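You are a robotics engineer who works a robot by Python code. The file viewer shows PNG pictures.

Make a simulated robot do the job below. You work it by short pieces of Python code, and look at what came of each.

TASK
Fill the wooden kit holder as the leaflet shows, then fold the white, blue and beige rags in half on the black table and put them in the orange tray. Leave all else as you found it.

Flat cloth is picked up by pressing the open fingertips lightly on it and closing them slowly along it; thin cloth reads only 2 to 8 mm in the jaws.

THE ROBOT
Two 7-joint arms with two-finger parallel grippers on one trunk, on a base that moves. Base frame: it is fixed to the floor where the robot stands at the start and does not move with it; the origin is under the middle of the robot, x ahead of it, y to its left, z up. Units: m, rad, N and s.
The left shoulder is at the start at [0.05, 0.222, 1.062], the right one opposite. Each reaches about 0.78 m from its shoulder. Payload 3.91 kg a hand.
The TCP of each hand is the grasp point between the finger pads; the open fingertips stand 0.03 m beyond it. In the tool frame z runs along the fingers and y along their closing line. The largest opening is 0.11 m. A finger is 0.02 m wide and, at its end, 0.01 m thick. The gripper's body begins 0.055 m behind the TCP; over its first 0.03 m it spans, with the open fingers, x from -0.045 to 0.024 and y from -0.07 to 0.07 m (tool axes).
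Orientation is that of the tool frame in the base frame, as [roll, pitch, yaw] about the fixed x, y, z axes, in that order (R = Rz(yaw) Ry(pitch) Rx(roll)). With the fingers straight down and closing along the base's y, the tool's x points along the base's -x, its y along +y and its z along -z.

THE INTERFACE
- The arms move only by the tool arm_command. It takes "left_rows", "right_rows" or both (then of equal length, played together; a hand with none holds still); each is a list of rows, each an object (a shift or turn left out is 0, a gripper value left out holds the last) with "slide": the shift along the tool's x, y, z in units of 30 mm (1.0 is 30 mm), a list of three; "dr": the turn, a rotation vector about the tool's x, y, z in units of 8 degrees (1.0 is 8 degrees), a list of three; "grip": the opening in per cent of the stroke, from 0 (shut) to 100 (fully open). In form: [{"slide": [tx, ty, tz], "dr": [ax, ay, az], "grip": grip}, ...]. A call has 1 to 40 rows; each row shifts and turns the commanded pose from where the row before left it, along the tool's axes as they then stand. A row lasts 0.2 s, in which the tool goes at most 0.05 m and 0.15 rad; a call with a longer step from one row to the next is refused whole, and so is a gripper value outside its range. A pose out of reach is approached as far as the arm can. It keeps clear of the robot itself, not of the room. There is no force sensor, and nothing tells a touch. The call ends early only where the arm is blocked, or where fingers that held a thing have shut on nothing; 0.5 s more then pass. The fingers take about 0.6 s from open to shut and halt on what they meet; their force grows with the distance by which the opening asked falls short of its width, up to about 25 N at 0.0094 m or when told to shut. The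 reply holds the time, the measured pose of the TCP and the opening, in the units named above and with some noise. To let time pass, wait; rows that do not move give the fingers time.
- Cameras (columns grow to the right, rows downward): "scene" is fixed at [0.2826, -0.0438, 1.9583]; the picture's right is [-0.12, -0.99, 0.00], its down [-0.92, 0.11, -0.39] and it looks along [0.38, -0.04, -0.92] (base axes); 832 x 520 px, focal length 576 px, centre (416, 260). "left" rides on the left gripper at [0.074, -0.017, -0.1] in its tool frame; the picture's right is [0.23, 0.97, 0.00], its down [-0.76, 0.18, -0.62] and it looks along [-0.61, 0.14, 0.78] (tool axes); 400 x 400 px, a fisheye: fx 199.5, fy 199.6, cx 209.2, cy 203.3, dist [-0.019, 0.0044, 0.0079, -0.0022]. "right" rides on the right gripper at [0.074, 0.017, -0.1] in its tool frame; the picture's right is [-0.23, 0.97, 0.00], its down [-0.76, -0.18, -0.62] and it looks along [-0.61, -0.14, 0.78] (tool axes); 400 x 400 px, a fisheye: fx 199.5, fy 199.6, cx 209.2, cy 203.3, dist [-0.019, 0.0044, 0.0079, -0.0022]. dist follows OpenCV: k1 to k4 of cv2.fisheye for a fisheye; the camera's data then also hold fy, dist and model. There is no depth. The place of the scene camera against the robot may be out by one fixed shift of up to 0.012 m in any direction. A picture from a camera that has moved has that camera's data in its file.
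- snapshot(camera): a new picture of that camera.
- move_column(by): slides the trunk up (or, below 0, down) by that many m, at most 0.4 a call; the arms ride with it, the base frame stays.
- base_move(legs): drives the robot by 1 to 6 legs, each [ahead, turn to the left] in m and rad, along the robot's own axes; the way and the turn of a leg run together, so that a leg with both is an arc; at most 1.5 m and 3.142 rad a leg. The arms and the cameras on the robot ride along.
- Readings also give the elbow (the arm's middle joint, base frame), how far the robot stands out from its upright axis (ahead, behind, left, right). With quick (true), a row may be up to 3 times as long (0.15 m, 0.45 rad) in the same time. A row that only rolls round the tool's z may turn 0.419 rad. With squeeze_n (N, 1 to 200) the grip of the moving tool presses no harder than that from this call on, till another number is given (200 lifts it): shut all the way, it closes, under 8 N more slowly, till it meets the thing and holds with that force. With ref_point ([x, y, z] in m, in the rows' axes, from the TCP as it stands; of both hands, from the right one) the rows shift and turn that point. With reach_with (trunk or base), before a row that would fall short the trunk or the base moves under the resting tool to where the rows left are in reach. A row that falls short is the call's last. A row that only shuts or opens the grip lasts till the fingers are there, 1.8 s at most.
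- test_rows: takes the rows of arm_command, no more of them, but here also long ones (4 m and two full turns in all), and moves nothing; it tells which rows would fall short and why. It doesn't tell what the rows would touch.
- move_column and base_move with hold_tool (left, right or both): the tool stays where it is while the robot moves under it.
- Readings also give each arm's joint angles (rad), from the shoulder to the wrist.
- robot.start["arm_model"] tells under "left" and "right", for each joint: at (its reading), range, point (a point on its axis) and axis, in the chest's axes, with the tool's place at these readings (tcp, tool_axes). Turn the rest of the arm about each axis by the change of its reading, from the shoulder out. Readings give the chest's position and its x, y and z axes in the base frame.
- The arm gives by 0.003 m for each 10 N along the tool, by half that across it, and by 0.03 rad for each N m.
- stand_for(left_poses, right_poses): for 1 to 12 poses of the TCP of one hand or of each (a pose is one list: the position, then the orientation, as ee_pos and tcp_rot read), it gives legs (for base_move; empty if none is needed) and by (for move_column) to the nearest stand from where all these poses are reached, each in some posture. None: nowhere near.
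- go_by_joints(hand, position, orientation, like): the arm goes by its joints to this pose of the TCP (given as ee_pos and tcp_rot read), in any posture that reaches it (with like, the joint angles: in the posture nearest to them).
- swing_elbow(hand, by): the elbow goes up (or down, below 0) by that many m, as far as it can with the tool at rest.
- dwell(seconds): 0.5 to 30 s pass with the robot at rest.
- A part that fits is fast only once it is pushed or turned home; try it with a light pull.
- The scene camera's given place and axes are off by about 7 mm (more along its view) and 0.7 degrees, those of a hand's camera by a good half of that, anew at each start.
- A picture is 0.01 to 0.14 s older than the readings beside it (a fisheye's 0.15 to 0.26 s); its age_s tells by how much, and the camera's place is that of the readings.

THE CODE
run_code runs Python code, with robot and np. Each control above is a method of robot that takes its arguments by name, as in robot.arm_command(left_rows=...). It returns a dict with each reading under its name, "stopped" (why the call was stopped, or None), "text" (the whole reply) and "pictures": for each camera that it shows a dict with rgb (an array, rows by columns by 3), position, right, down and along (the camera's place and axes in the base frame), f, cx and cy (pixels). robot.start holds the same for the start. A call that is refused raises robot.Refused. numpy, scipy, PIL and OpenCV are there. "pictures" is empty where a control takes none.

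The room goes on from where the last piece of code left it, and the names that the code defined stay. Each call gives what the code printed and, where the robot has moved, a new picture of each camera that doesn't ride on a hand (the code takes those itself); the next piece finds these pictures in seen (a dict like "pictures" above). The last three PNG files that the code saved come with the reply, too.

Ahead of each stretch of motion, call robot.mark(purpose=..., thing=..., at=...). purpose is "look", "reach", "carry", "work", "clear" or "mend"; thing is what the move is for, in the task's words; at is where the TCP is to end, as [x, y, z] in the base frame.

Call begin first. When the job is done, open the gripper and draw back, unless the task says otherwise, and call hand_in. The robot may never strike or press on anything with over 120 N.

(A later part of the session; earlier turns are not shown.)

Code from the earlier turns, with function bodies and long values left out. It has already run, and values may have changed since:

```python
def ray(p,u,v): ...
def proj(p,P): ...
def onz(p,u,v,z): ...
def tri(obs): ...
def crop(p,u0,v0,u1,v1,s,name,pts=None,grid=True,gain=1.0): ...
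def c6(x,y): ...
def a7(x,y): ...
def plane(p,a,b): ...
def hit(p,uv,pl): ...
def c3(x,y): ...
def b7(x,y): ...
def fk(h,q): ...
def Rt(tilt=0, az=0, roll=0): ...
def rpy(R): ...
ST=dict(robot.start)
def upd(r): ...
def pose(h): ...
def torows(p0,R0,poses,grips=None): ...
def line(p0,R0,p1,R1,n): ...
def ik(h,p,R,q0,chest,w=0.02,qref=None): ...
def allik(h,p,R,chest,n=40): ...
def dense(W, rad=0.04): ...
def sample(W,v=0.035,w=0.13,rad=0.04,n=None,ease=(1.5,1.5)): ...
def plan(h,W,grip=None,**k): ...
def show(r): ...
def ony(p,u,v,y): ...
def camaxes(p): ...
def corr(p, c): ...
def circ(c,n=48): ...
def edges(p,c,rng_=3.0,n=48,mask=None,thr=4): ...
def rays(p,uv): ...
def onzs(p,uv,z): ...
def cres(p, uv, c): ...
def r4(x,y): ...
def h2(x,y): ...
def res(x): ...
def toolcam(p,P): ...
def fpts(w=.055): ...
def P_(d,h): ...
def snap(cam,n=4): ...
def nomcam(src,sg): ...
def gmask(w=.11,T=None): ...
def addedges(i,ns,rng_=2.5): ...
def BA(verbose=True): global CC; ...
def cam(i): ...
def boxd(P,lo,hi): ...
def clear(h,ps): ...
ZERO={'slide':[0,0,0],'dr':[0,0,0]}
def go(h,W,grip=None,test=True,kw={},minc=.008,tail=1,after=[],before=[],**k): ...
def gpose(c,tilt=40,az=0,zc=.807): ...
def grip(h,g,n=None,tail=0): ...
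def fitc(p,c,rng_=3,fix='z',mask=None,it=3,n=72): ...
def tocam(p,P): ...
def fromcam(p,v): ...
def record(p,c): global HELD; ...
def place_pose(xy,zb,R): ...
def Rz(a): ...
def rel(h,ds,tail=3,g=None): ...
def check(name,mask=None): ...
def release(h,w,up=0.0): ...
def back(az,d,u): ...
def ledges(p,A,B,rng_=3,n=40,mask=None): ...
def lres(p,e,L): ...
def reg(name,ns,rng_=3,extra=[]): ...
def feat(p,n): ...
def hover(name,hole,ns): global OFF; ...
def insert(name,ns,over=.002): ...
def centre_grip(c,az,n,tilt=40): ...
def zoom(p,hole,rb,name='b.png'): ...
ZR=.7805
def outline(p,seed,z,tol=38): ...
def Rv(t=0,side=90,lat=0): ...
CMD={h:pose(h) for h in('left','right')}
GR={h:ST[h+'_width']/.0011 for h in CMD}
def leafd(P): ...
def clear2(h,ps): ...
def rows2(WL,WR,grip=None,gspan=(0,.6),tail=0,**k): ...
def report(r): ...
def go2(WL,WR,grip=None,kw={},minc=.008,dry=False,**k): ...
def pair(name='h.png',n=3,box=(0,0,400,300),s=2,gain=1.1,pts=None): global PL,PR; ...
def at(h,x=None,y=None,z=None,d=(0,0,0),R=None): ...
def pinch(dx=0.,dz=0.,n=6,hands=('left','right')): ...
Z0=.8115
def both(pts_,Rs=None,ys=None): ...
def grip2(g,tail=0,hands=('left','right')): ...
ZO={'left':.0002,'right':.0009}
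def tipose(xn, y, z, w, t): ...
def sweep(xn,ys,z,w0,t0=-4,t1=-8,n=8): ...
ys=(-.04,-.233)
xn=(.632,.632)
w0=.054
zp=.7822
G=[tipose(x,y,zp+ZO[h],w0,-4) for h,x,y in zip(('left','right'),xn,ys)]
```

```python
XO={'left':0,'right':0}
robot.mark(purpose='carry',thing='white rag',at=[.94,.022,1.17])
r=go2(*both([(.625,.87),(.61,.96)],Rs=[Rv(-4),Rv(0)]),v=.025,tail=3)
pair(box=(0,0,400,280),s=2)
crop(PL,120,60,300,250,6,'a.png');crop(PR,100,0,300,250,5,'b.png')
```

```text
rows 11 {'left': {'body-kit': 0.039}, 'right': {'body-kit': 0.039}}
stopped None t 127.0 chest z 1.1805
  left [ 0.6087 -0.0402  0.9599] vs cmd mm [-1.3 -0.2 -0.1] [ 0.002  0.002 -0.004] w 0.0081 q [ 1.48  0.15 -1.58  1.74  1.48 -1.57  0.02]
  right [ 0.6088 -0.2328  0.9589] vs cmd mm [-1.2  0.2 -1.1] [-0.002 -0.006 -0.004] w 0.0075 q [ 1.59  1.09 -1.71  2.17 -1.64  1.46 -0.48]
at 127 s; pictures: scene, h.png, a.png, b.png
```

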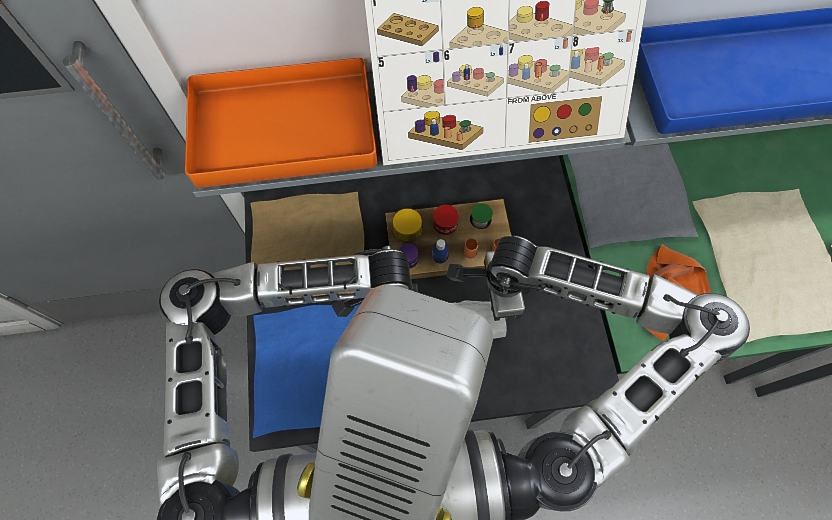

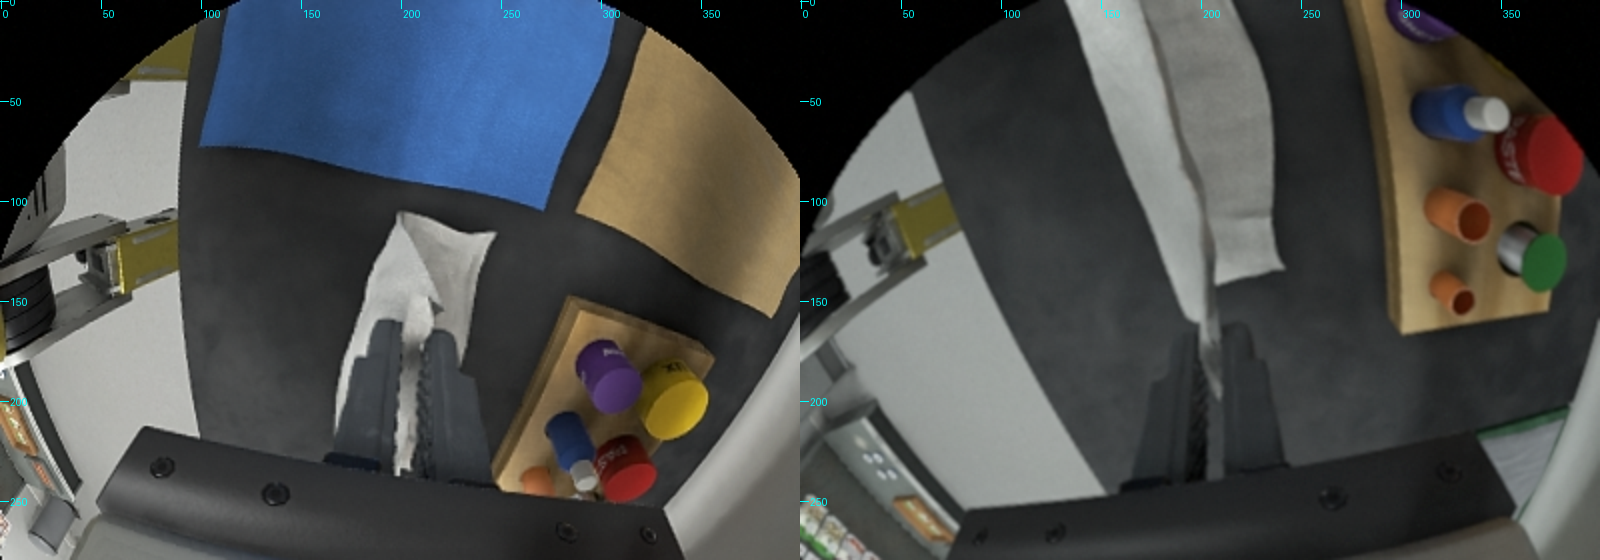

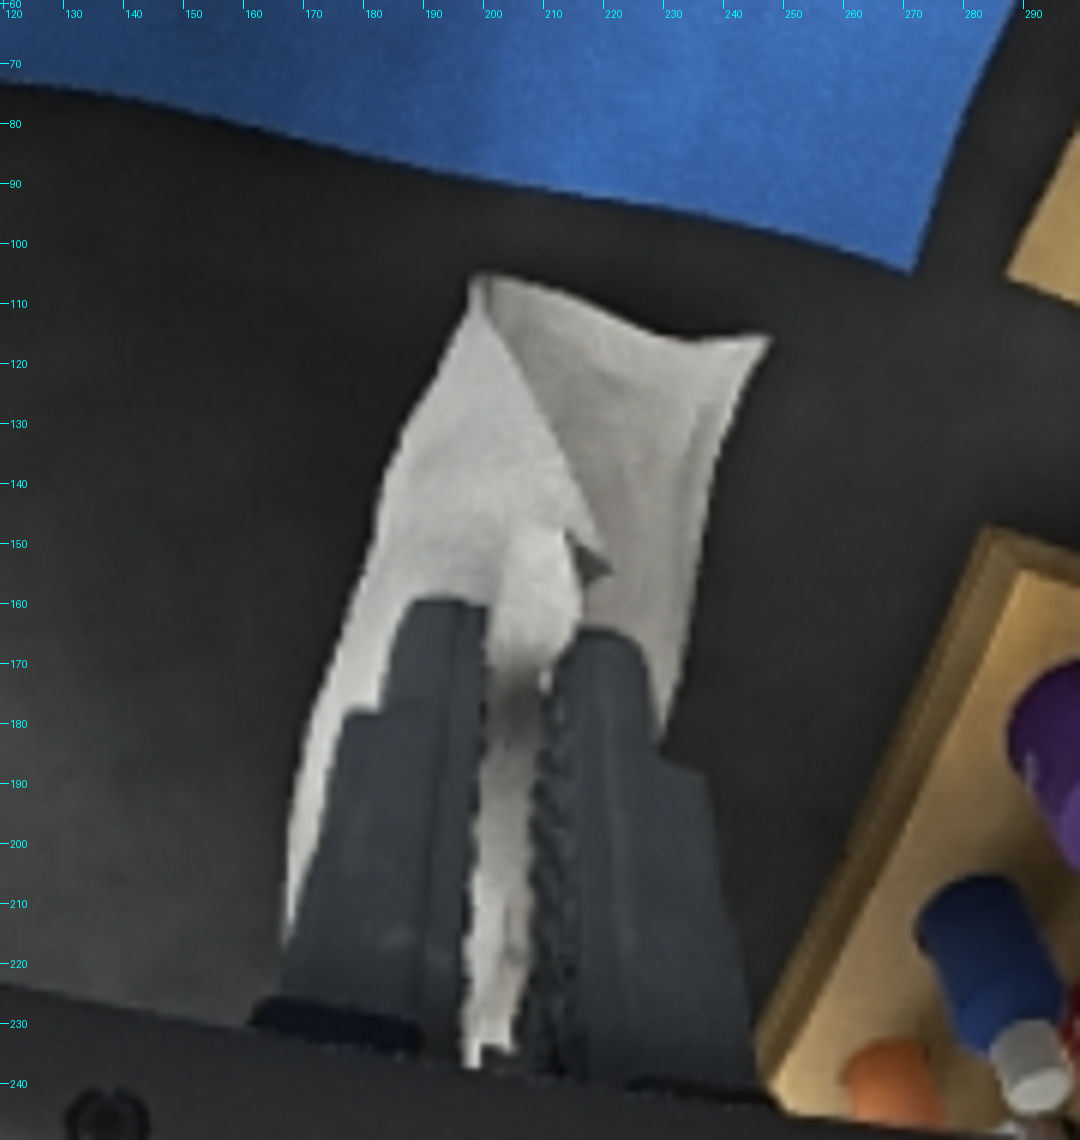

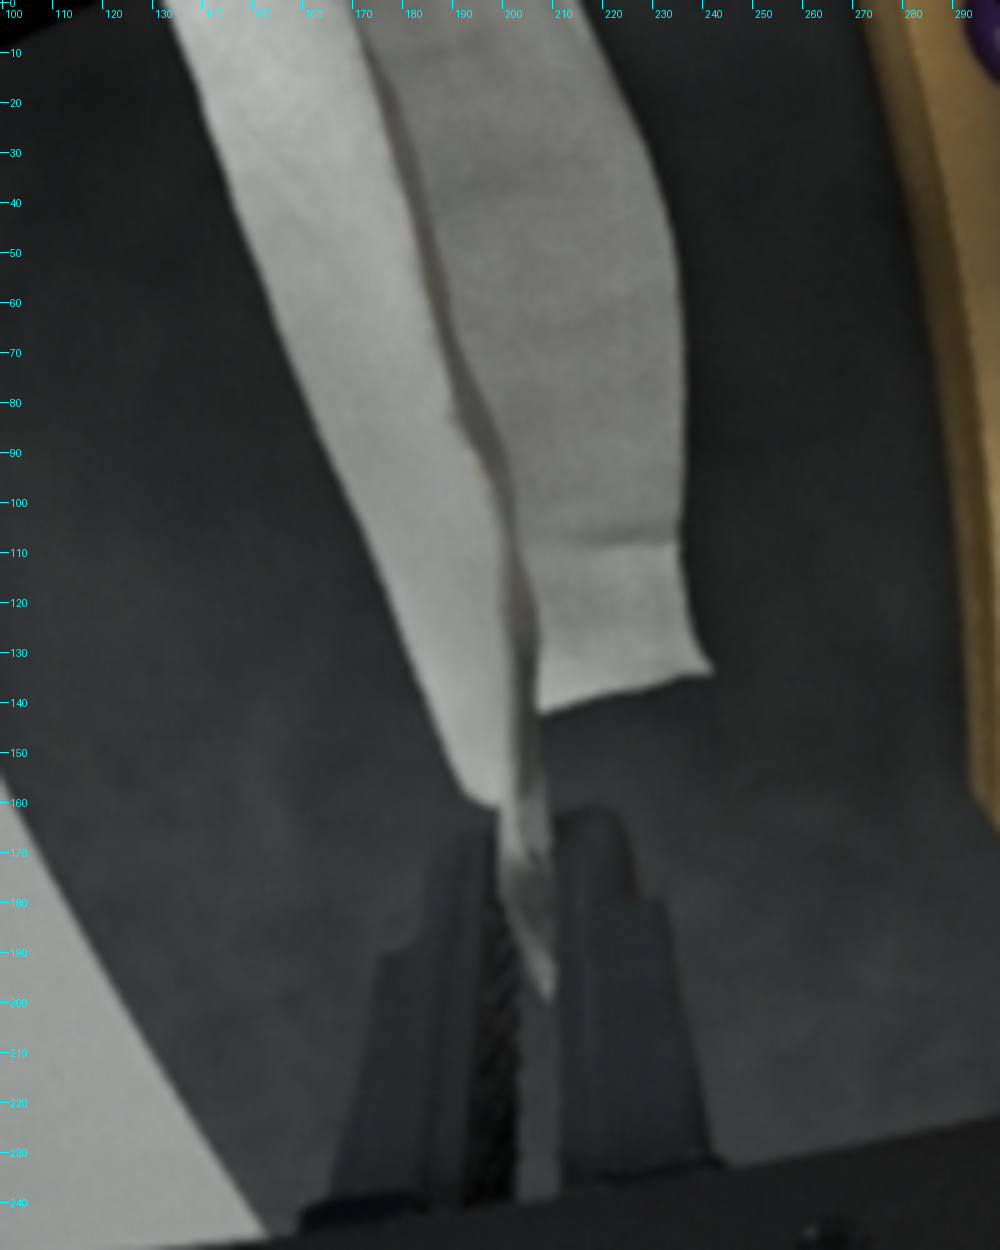

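```python
fl=onz(PL,247.5,115.5,ZR);fr=onz(PR,242,134,ZR);print(fl,fr)
xf=(fl[0]+fr[0])/2-.124;print('fold at',xf)
robot.mark(purpose='mend',thing='white rag',at=[xf+.085,-.233,Z0+.02])
r=go2(*both([(xf-.012,Z0+.078),(xf+.03,Z0+.072),(xf+.068,Z0+.04)]),v=.018,rad=.012,tail=3)
pair(box=(60,20,340,260),s=3)
```

```text
[ 0.6602 -0.017   0.7805] [ 0.6551 -0.2609  0.7805]
fold at 0.5336446700727994
rows 16 {'left': {}, 'right': {}}
stopped None t 130.3 chest z 1.1813
  left [ 0.6004 -0.04    0.8507] vs cmd mm [-1.2  0.  -0.8] [ 0.002 -0.004 -0.004] w 0.0081 q [ 1.31  0.13 -1.76  1.67  1.28 -1.38  0.02]
  right [ 0.6016 -0.2331  0.8503] vs cmd mm [-0.  -0.1 -1.2] [-0.002 -0.006 -0.004] w 0.0075 q [ 1.38  1.03 -1.86  2.07 -1.9   1.23 -0.45]
at 130 s; pictures: scene, h.png
```

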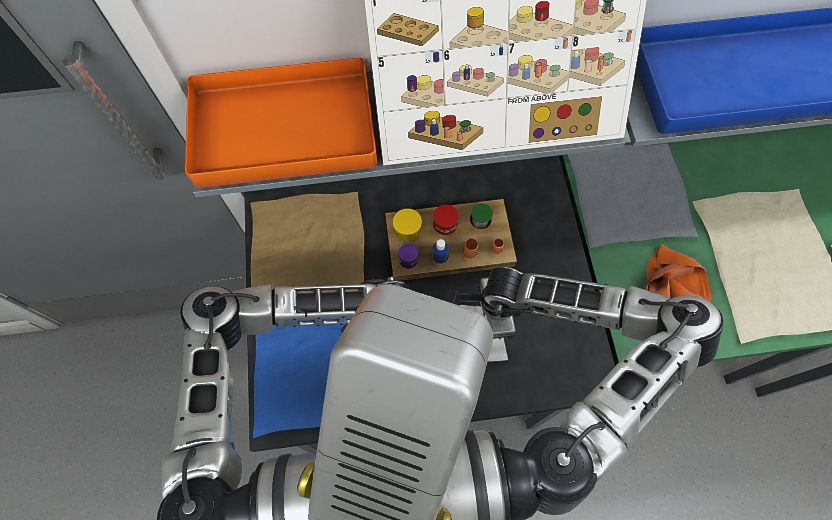

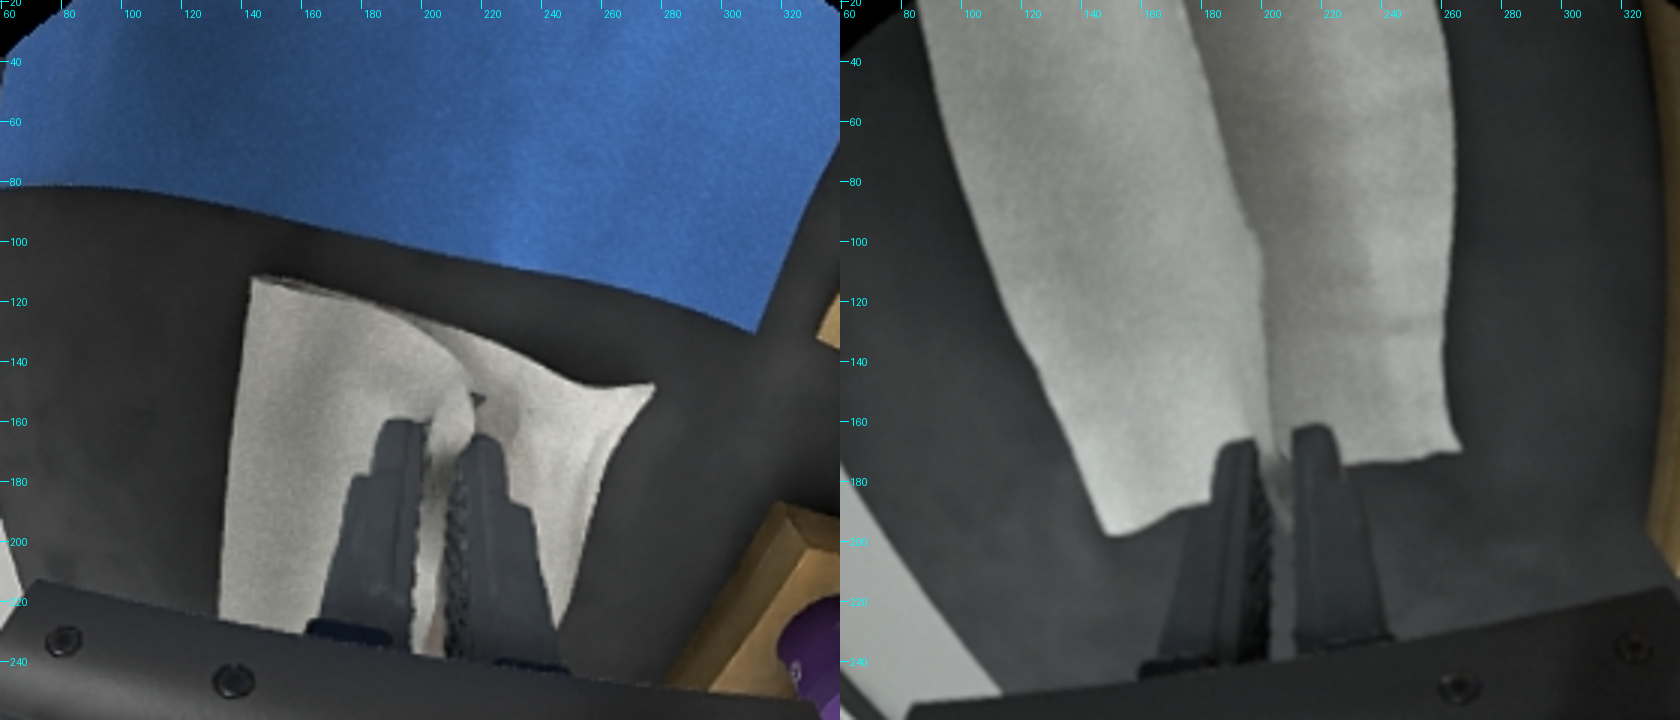

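```python
print('L far',onz(PL,278,148,ZR),onz(PL,254,200,ZR),'fold',onz(PL,143,112,ZR+.004),onz(PL,134,200,ZR+.004))
print('R far',onz(PR,267,169,ZR),onz(PR,260,140,ZR),onz(PR,262,50,ZR),'fold',onz(PR,148,197,ZR+.004),onz(PR,92,50,ZR+.004))
crop(PL,170,110,290,230,10,'a.png');crop(PR,170,80,290,220,9,'b.png')
```

```text
L far [ 0.6642 -0.019   0.7805] [ 0.6624 -0.083   0.7805] fold [ 0.5384 -0.0115  0.7845] [ 0.5336 -0.1091  0.7845]
R far [ 0.6565 -0.2626  0.7805] [ 0.6526 -0.2307  0.7805] [ 0.667  -0.1501  0.7805] fold [ 0.5302 -0.265   0.7845] [ 0.5334 -0.1068  0.7845]
at 130 s; pictures: a.png, b.png
```

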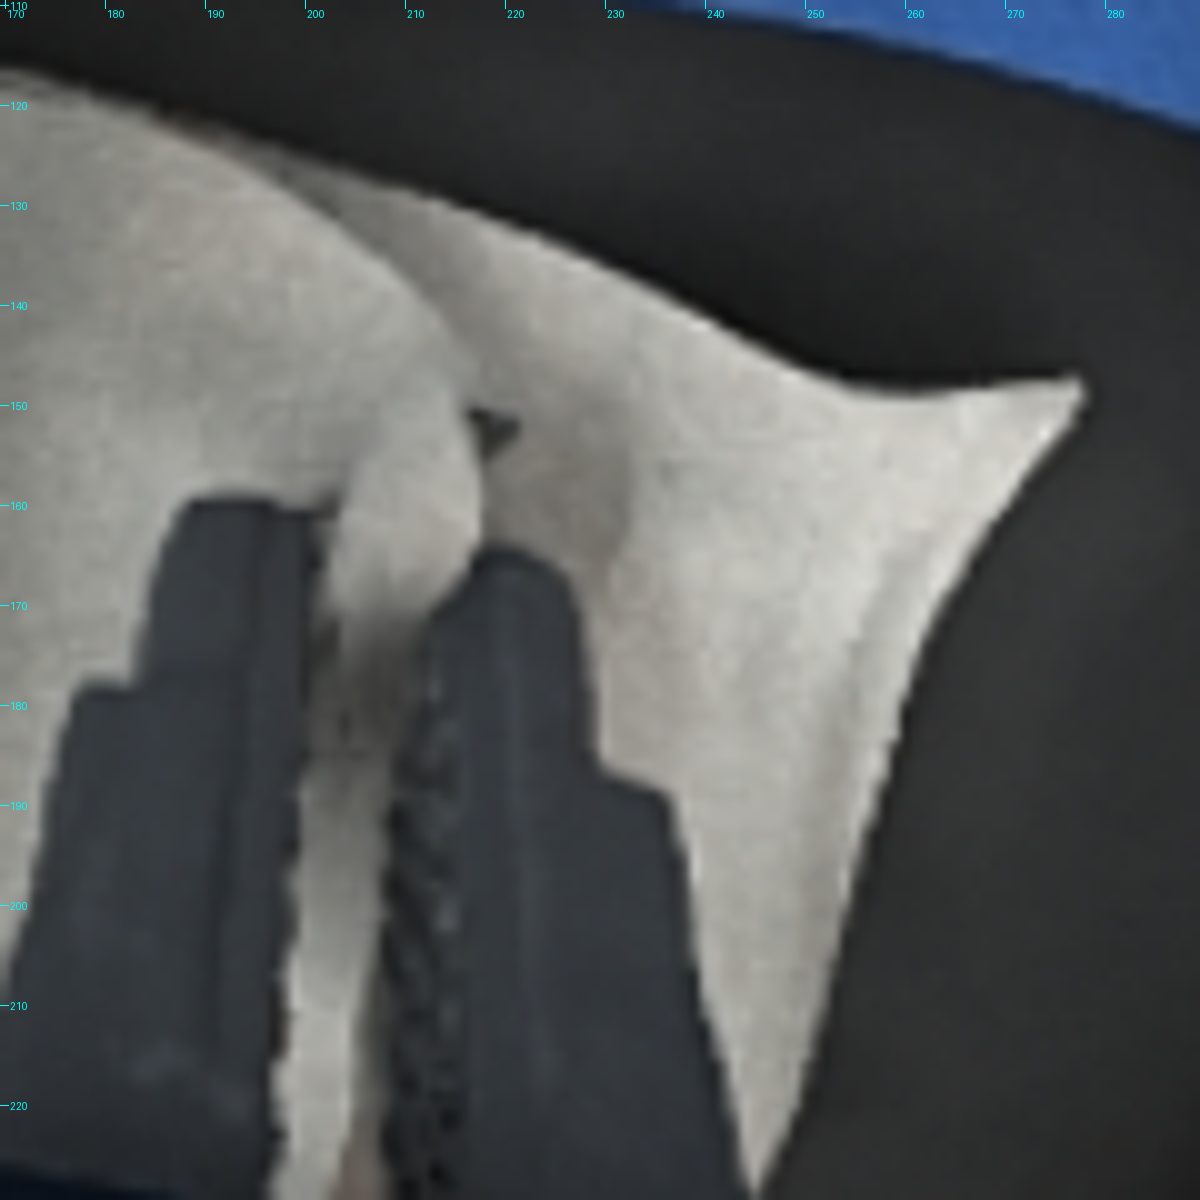

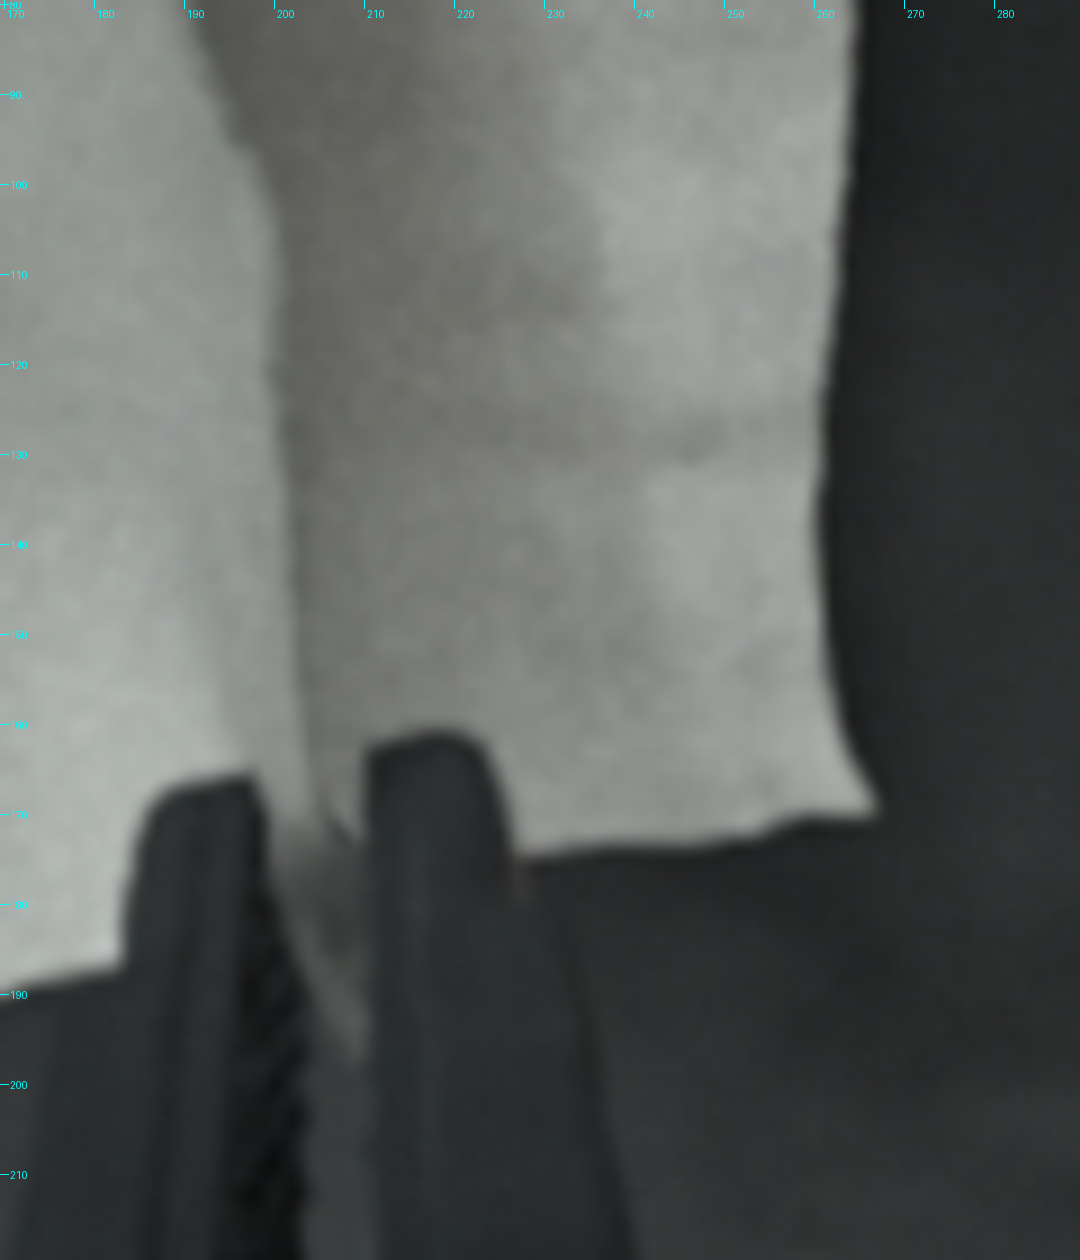

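```python
r=go2(*both([(.618,Z0+.028)]),n=2,ease=(.5,.5))
grip2(40,tail=1)
r=go2(*both([(.615,Z0+.055),(.575,Z0+.06)]),v=.015,rad=.015,tail=3)
pair(box=(80,20,360,260),s=3)
```

```text
rows 2 {'left': {}, 'right': {}}
stopped None t 131.1 chest z 1.1814
  left [ 0.6172 -0.0396  0.8388] vs cmd mm [-0.8  0.4 -0.7] [ 0.002 -0.004 -0.004] w 0.0081 q [ 1.29  0.12 -1.77  1.59  1.28 -1.36 -0.05]
  right [ 0.6175 -0.2326  0.8381] vs cmd mm [-0.5  0.4 -1.4] [-0.002 -0.004 -0.002] w 0.0075 q [ 1.35  0.98 -1.86  1.99 -1.89  1.2  -0.48]
stopped None t 131.9 chest z 1.1814
  left [ 0.617  -0.0396  0.8389] vs cmd mm [-1.   0.4 -0.6] [ 0.002 -0.004 -0.004] w 0.0441 q [ 1.29  0.12 -1.77  1.59  1.28 -1.36 -0.05]
  right [ 0.6174 -0.2326  0.8381] vs cmd mm [-0.6  0.4 -1.4] [-0.002 -0.006 -0.002] w 0.0435 q [ 1.35  0.98 -1.86  1.99 -1.89  1.2  -0.48]
rows 9 {'left': {}, 'right': {}}
stopped None t 133.8 chest z 1.1814
  left [ 0.5744 -0.0396  0.8709] vs cmd mm [-0.6  0.4 -0.6] [ 0.002 -0.004 -0.004] w 0.0441 q [ 1.34  0.14 -1.75  1.78  1.3  -1.42  0.12]
  right [ 0.5747 -0.233   0.8702] vs cmd mm [-0.3  0.  -1.3] [-0.002 -0.006 -0.004] w 0.0435 q [ 1.39  1.1  -1.84  2.21 -1.91  1.28 -0.4 ]
at 134 s; pictures: scene, h.png
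```

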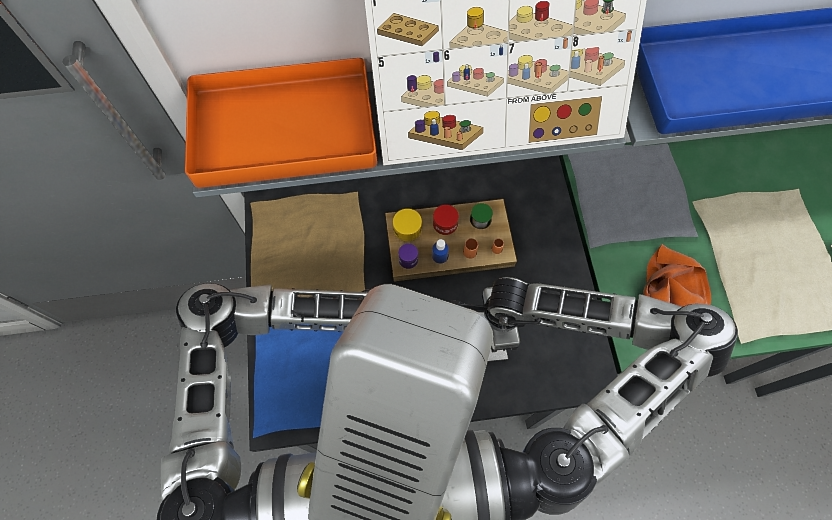

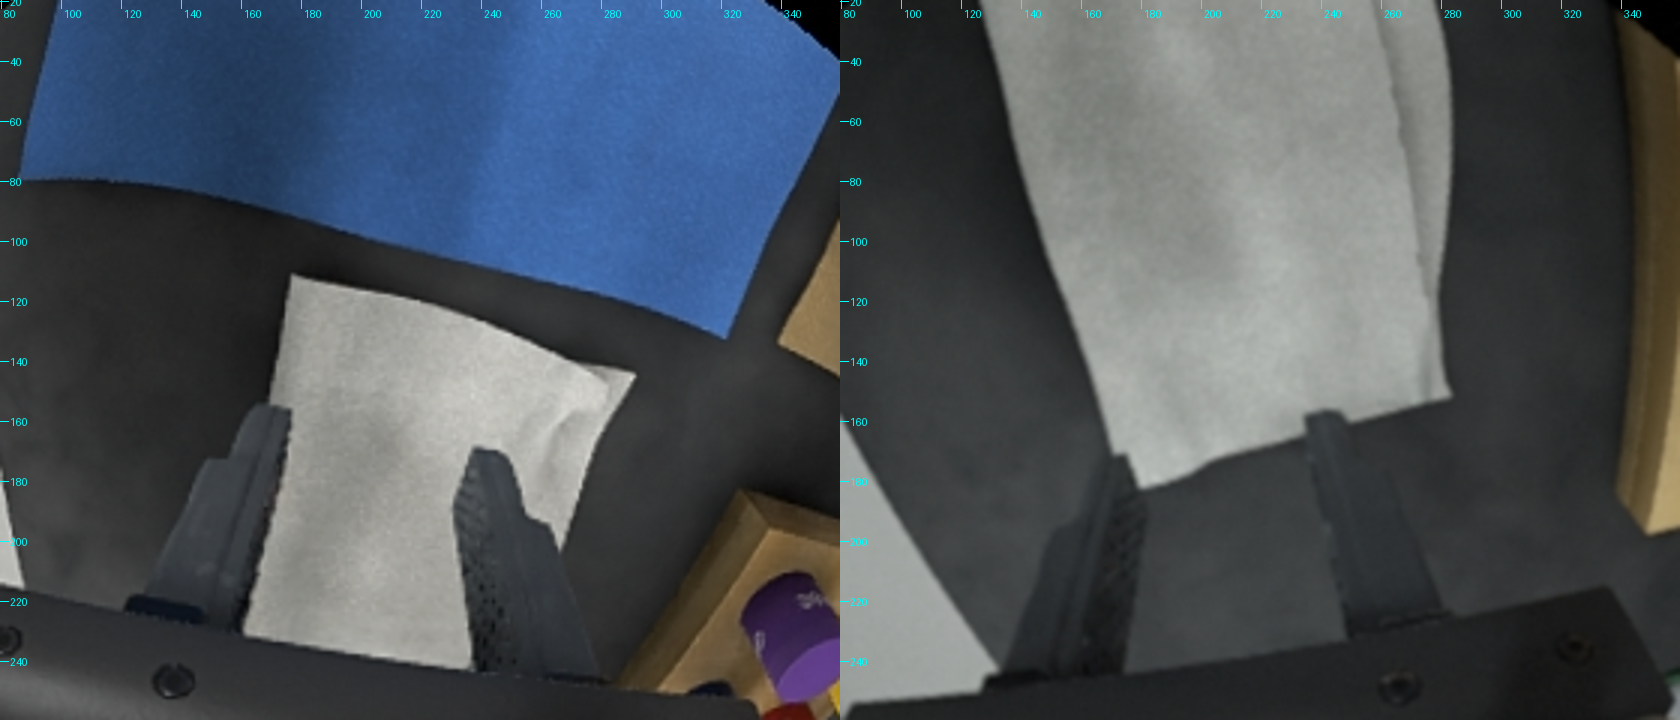

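```python
print('fold',onz(PL,177,111,ZR+.003),onz(PL,172,140,ZR+.003),onz(PR,180,182,ZR+.003),onz(PR,165,150,ZR+.003))
print('top edge',onz(PL,283,147,ZR+.003),onz(PR,275,153,ZR+.003),'bottom',onz(PL,291,144,ZR),onz(PR,283,151,ZR))
TB={'left':.004,'right':.0055}
def fpose(h,xf,y,z,w,D):
    # far finger's inner tip edge at (xf,y,z); near tip D lower
    t=np.arcsin(D/(max(w,.013)+.006))-TB[h];R=Rv(np.degrees(t));c=np.array([np.cos(t),0,np.sin(t)])
    return np.array([xf,y,z+ZO[h]])-c*w/2-R[:,2]*.03,R
ZO={'left':.0006,'right':.0013}
def tips(h):
    p,R=pose(h);w=ST[h+'_width'];return sorted([(p+R@np.array([0,s*w/2,.03])).round(4).tolist() for s in(1,-1)])
ys=(-.04,-.233);xs=(.568,.561);w0=.039
G=[fpose(h,x,y,.7813,w0,.0022) for h,x,y in zip(('left','right'),xs,ys)]
robot.mark(purpose='reach',thing='white rag',at=G[1][0].tolist())
r=go2(*[[(g[0]+[0,0,.018],g[1]),g] for g in G],grip=w0/.0011,v=.014,rad=.012,ease=(1,3),tail=2)
print(tips('left'),tips('right'))
pair(box=(120,80,330,260),s=4)
```

```text
fold [ 0.5392 -0.0107  0.7835] [ 0.5392 -0.0411  0.7835] [ 0.5363 -0.2675  0.7835] [ 0.5329 -0.2265  0.7835]
top edge [ 0.6512 -0.0209  0.7835] [ 0.6434 -0.2548  0.7835] bottom [ 0.6602 -0.0157  0.7805] [ 0.6535 -0.2554  0.7805]
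rows 10 {'left': {}, 'right': {}}
stopped None t 135.9 chest z 1.1809
  left [ 0.5464 -0.0397  0.8115] vs cmd mm [-0.8  0.3  0.5] [ 0.002 -0.004 -0.002] w 0.038 q [ 1.23  0.11 -1.87  1.79  1.11 -1.35  0.22]
  right [ 0.54   -0.2329  0.8115] vs cmd mm [-0.2  0.1 -0.2] [-0.002 -0.004 -0.002] w 0.0394 q [ 1.25  1.09 -1.96  2.23 -2.19  1.15 -0.26]
[[0.5289, -0.0396, 0.7806], [0.5668, -0.0397, 0.7825]] [[0.5217, -0.2329, 0.7806], [0.5611, -0.233, 0.7825]]
at 136 s; pictures: scene, h.png
```

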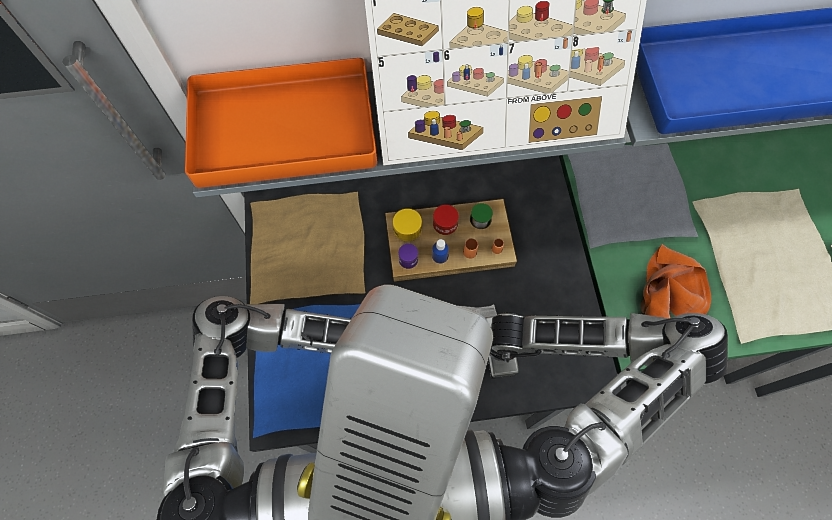

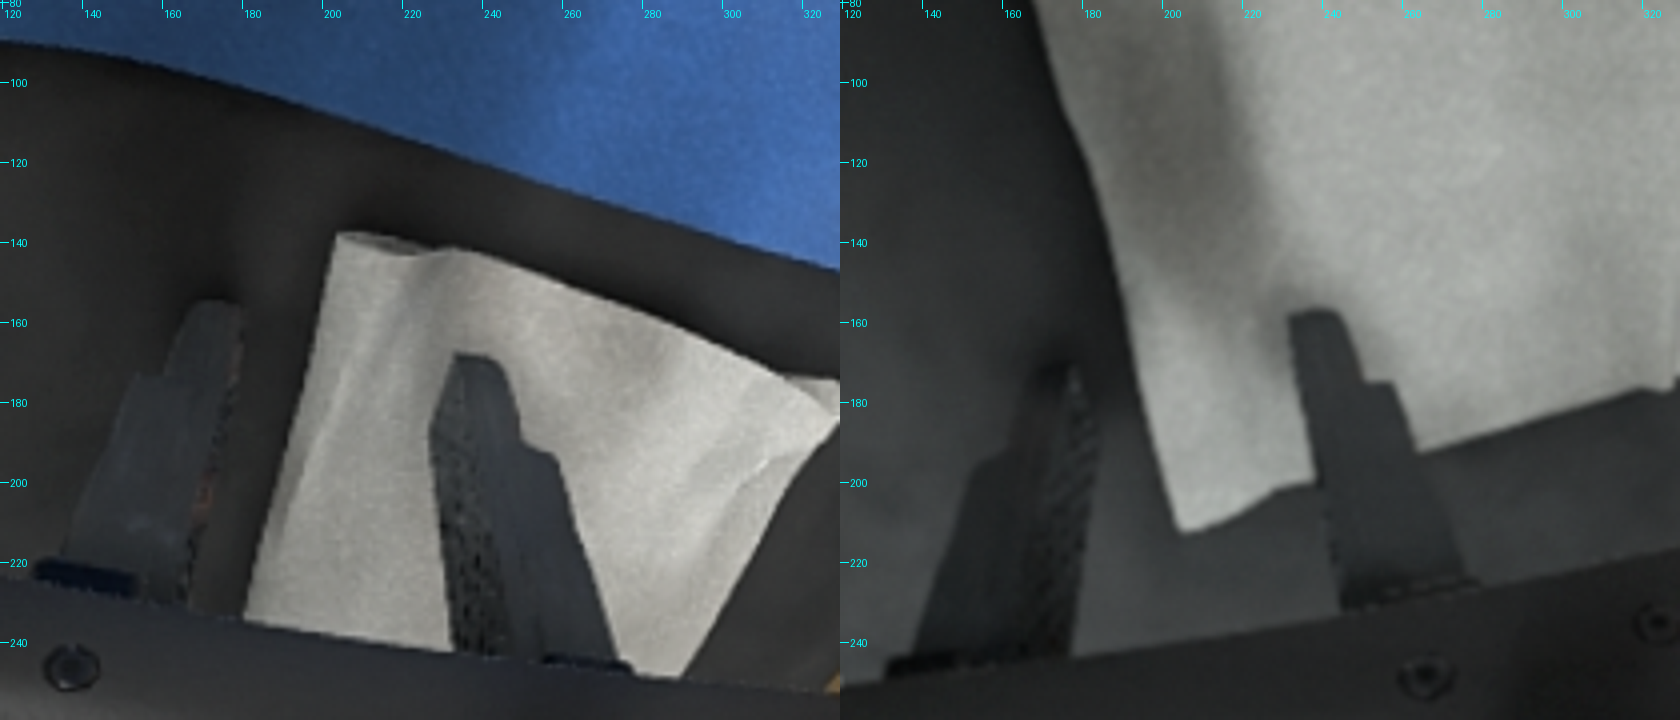

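```python
def sweepf(xs,ys,z,w0,D,n=7):
    rows={}
    for h,x,y in zip(('left','right'),xs,ys):
        ws=np.r_[np.linspace(w0,.015,n),.006,.006];ps=[fpose(h,x,y,z,w,D) for w in ws];g=[None]+[w/.0011 for w in ws[1:n]]+[0,None]
        rows[h+'_rows']=torows(*CMD[h],ps,g)+[dict(ZERO)]*3;CMD[h]=ps[-1];GR[h]=0
    r=upd(robot.arm_command(**rows));report(r);print(tips('left'),tips('right'));return r
robot.mark(purpose='work',thing='white rag',at=[.558,-.233,.811])
sweepf(xs,ys,.7804,w0,.0013)
pair(box=(120,80,330,260),s=4)
```

```text
stopped None t 138.4 chest z 1.1809
  left [ 0.5591 -0.0404  0.8148] vs cmd mm [-4.  -0.4  4.1] [ 0.009  0.002 -0.007] w 0.0038 q [ 1.24  0.1  -1.86  1.76  1.12 -1.35  0.18]
  right [ 0.5541 -0.2321  0.8118] vs cmd mm [-2.   0.9  0.3] [-0.002  0.002 -0.004] w 0.009 q [ 1.26  1.07 -1.94  2.19 -2.17  1.14 -0.28]
[[0.5591, -0.0401, 0.7847], [0.5629, -0.0402, 0.785]] [[0.5514, -0.2322, 0.7816], [0.5604, -0.2322, 0.7821]]
at 138 s; pictures: scene, h.png
```

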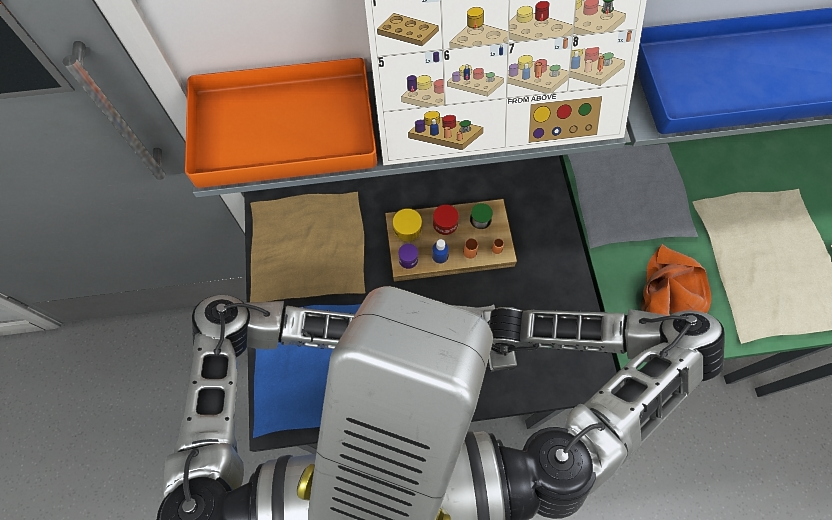

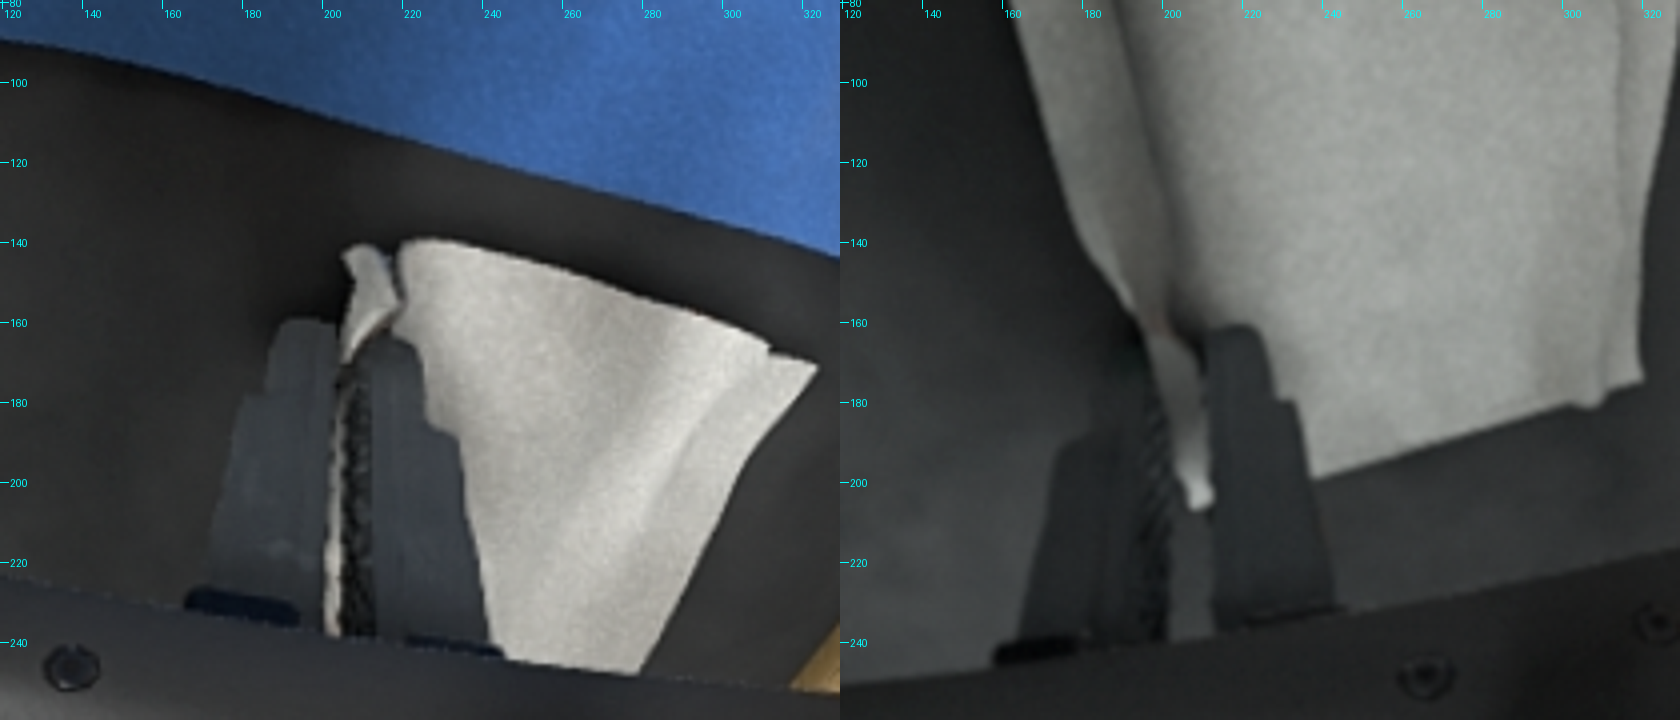

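```python
print('bottom',onz(PL,324,171,ZR),onz(PR,320,174,ZR),'top',onz(PL,312,166,ZR+.002),onz(PR,310,179,ZR+.002))
robot.mark(purpose='carry',thing='white rag',at=[.87,.022,1.2])
XO={'left':0,'right':0}
r=go2(*both([(.57,.87),(.60,.96)],Rs=[Rv(3),Rv(8)]),v=.025,tail=3)
pair(box=(0,0,400,280),s=2)
crop(PL,140,60,320,250,6,'a.png');crop(PR,120,0,320,250,5,'b.png')
```

```text
bottom [ 0.6636 -0.0171  0.7805] [ 0.6533 -0.2558  0.7805] top [ 0.6463 -0.0153  0.7825] [ 0.6418 -0.2573  0.7825]
rows 11 {'left': {}, 'right': {}}
stopped None t 140.7 chest z 1.1818
  left [ 0.5994 -0.0409  0.9596] vs cmd mm [-0.6 -0.9 -0.4] [ 0.005 -0.005 -0.007] w 0.0023 q [ 1.51  0.14 -1.63  1.86  1.35 -1.55  0.15]
  right [ 0.5991 -0.2326  0.959 ] vs cmd mm [-0.9  0.4 -1. ] [-0.005 -0.009 -0.002] w 0.0084 q [ 1.59  1.15 -1.73  2.31 -1.8   1.41 -0.39]
at 141 s; pictures: scene, h.png, a.png, b.png
```

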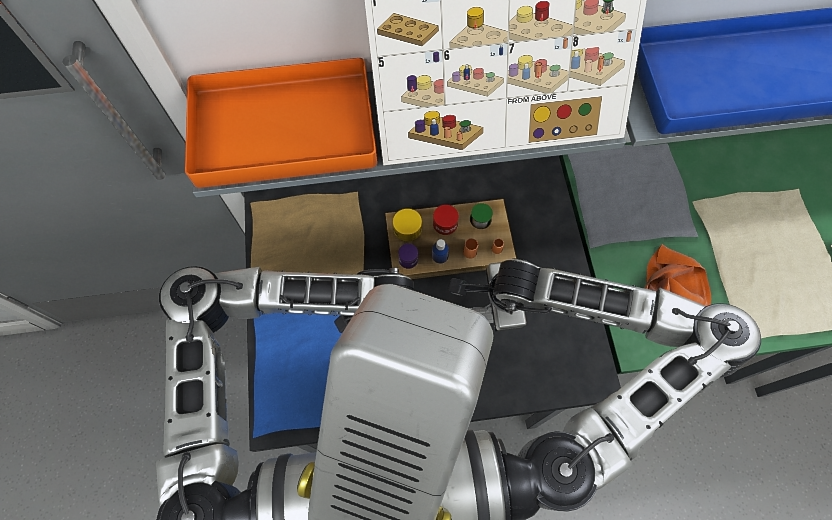

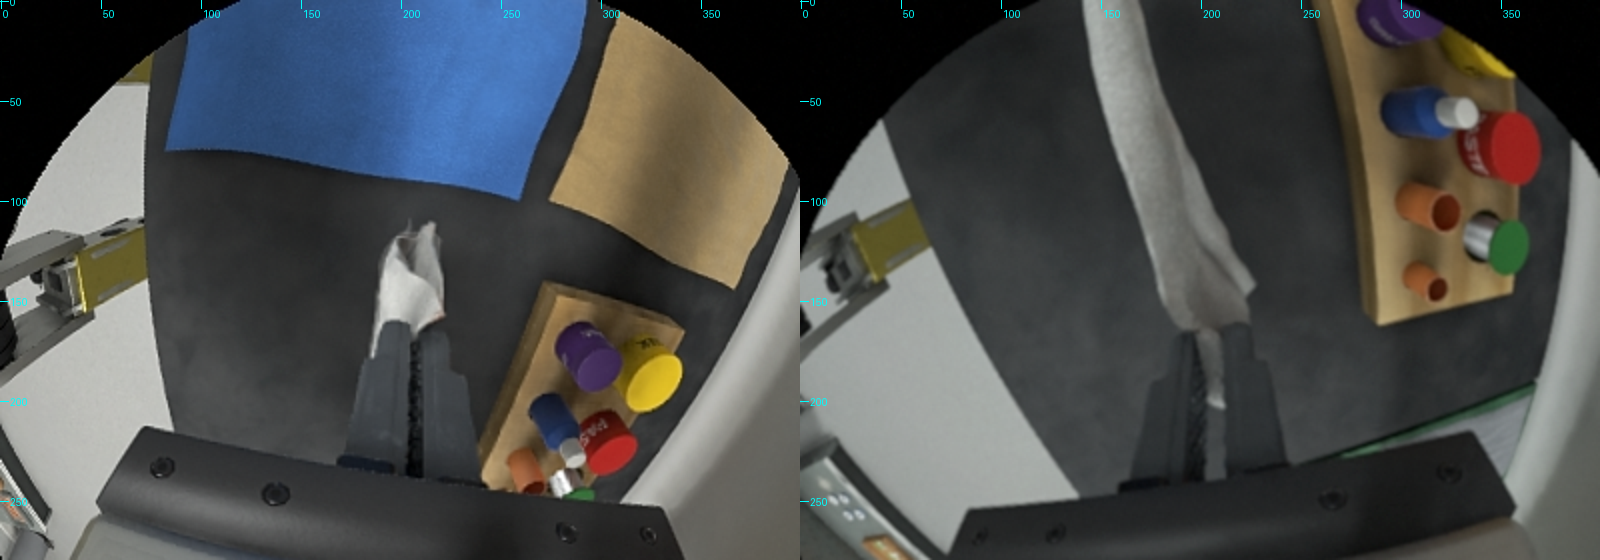

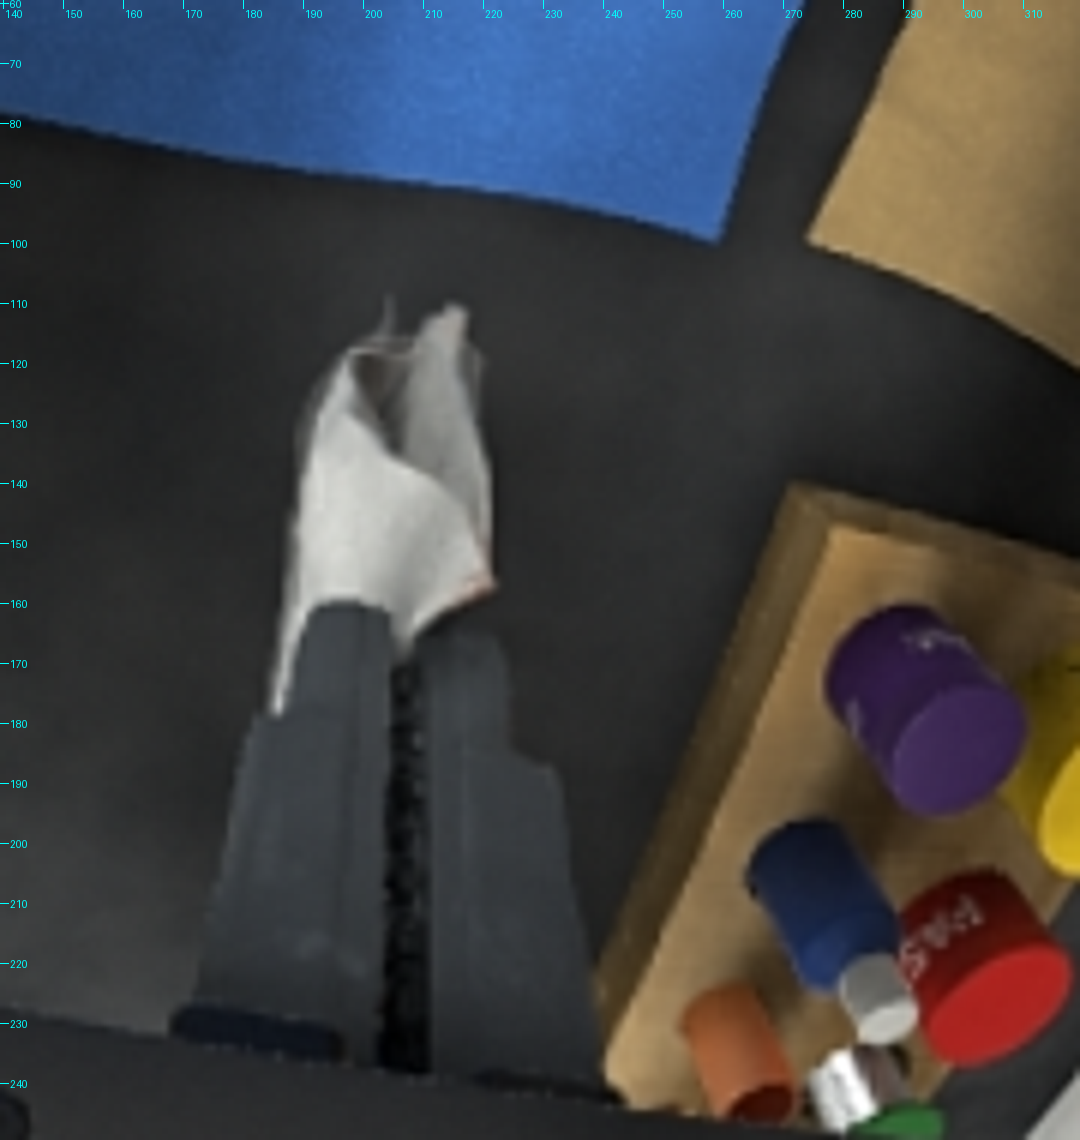

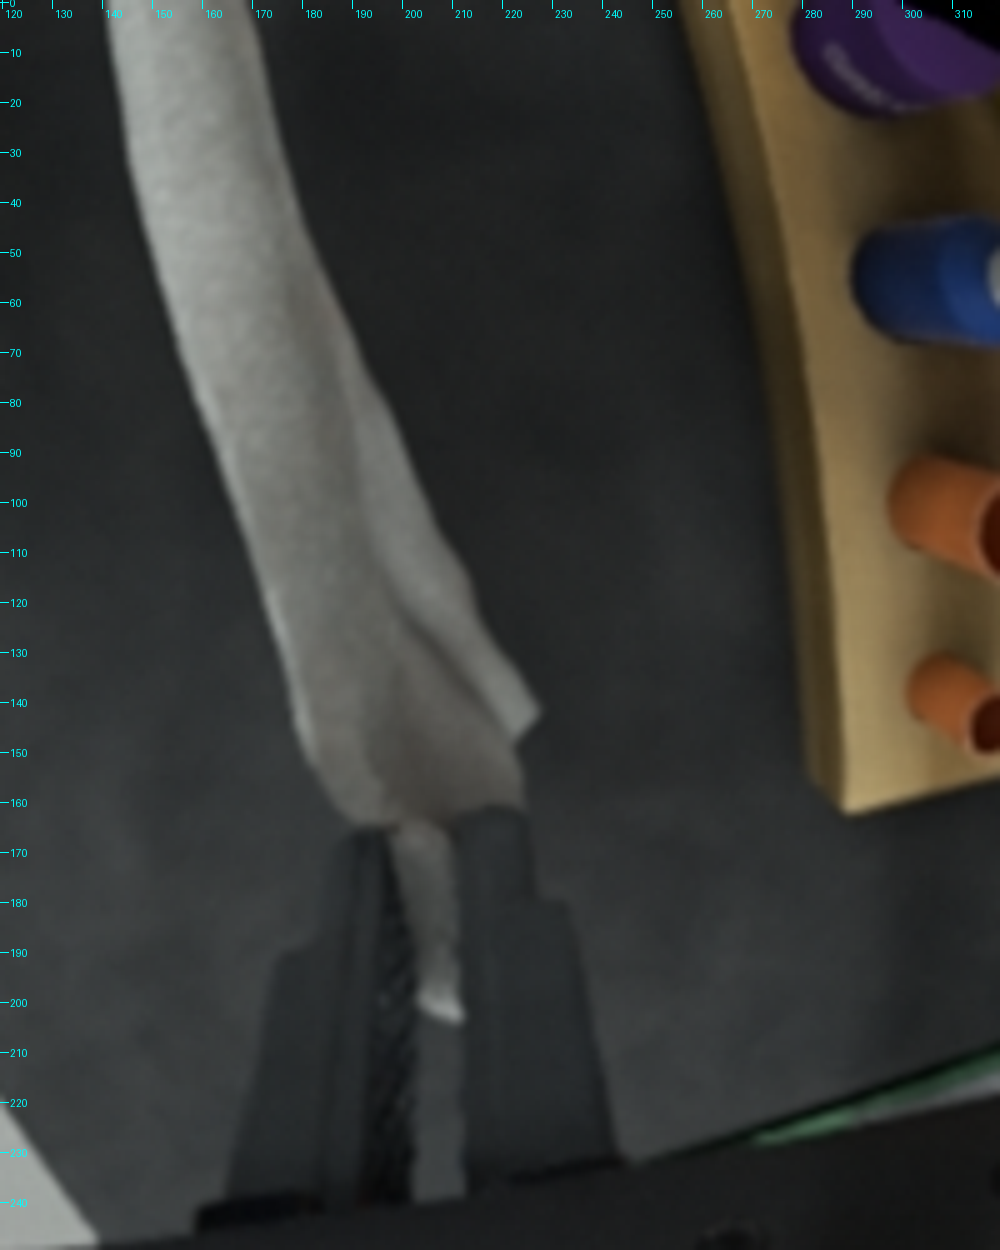

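```python
robot.mark(purpose='look',thing='white rag',at=[.53,-.233,.865])
r=go2(*both([(.59,.925),(.525,.862)],Rs=[Rv(8),Rv(8)]),v=.018,rad=.02,tail=3)
pair(box=(120,20,380,260),s=3)
```

```text
rows 12 {'left': {}, 'right': {}}
stopped None t 143.9 chest z 1.1806
  left [ 0.5239 -0.0402  0.8615] vs cmd mm [-1.1 -0.2 -0.5] [ 0.005 -0.004 -0.007] w 0.0023 q [ 1.33  0.08 -1.85  1.98  1.1  -1.46  0.4 ]
  right [ 0.5244 -0.2324  0.8603] vs cmd mm [-0.6  0.6 -1.7] [-0.005 -0.007 -0.002] w 0.0084 q [ 1.33  1.2  -1.95  2.44 -2.26  1.25 -0.18]
at 144 s; pictures: scene, h.png
```

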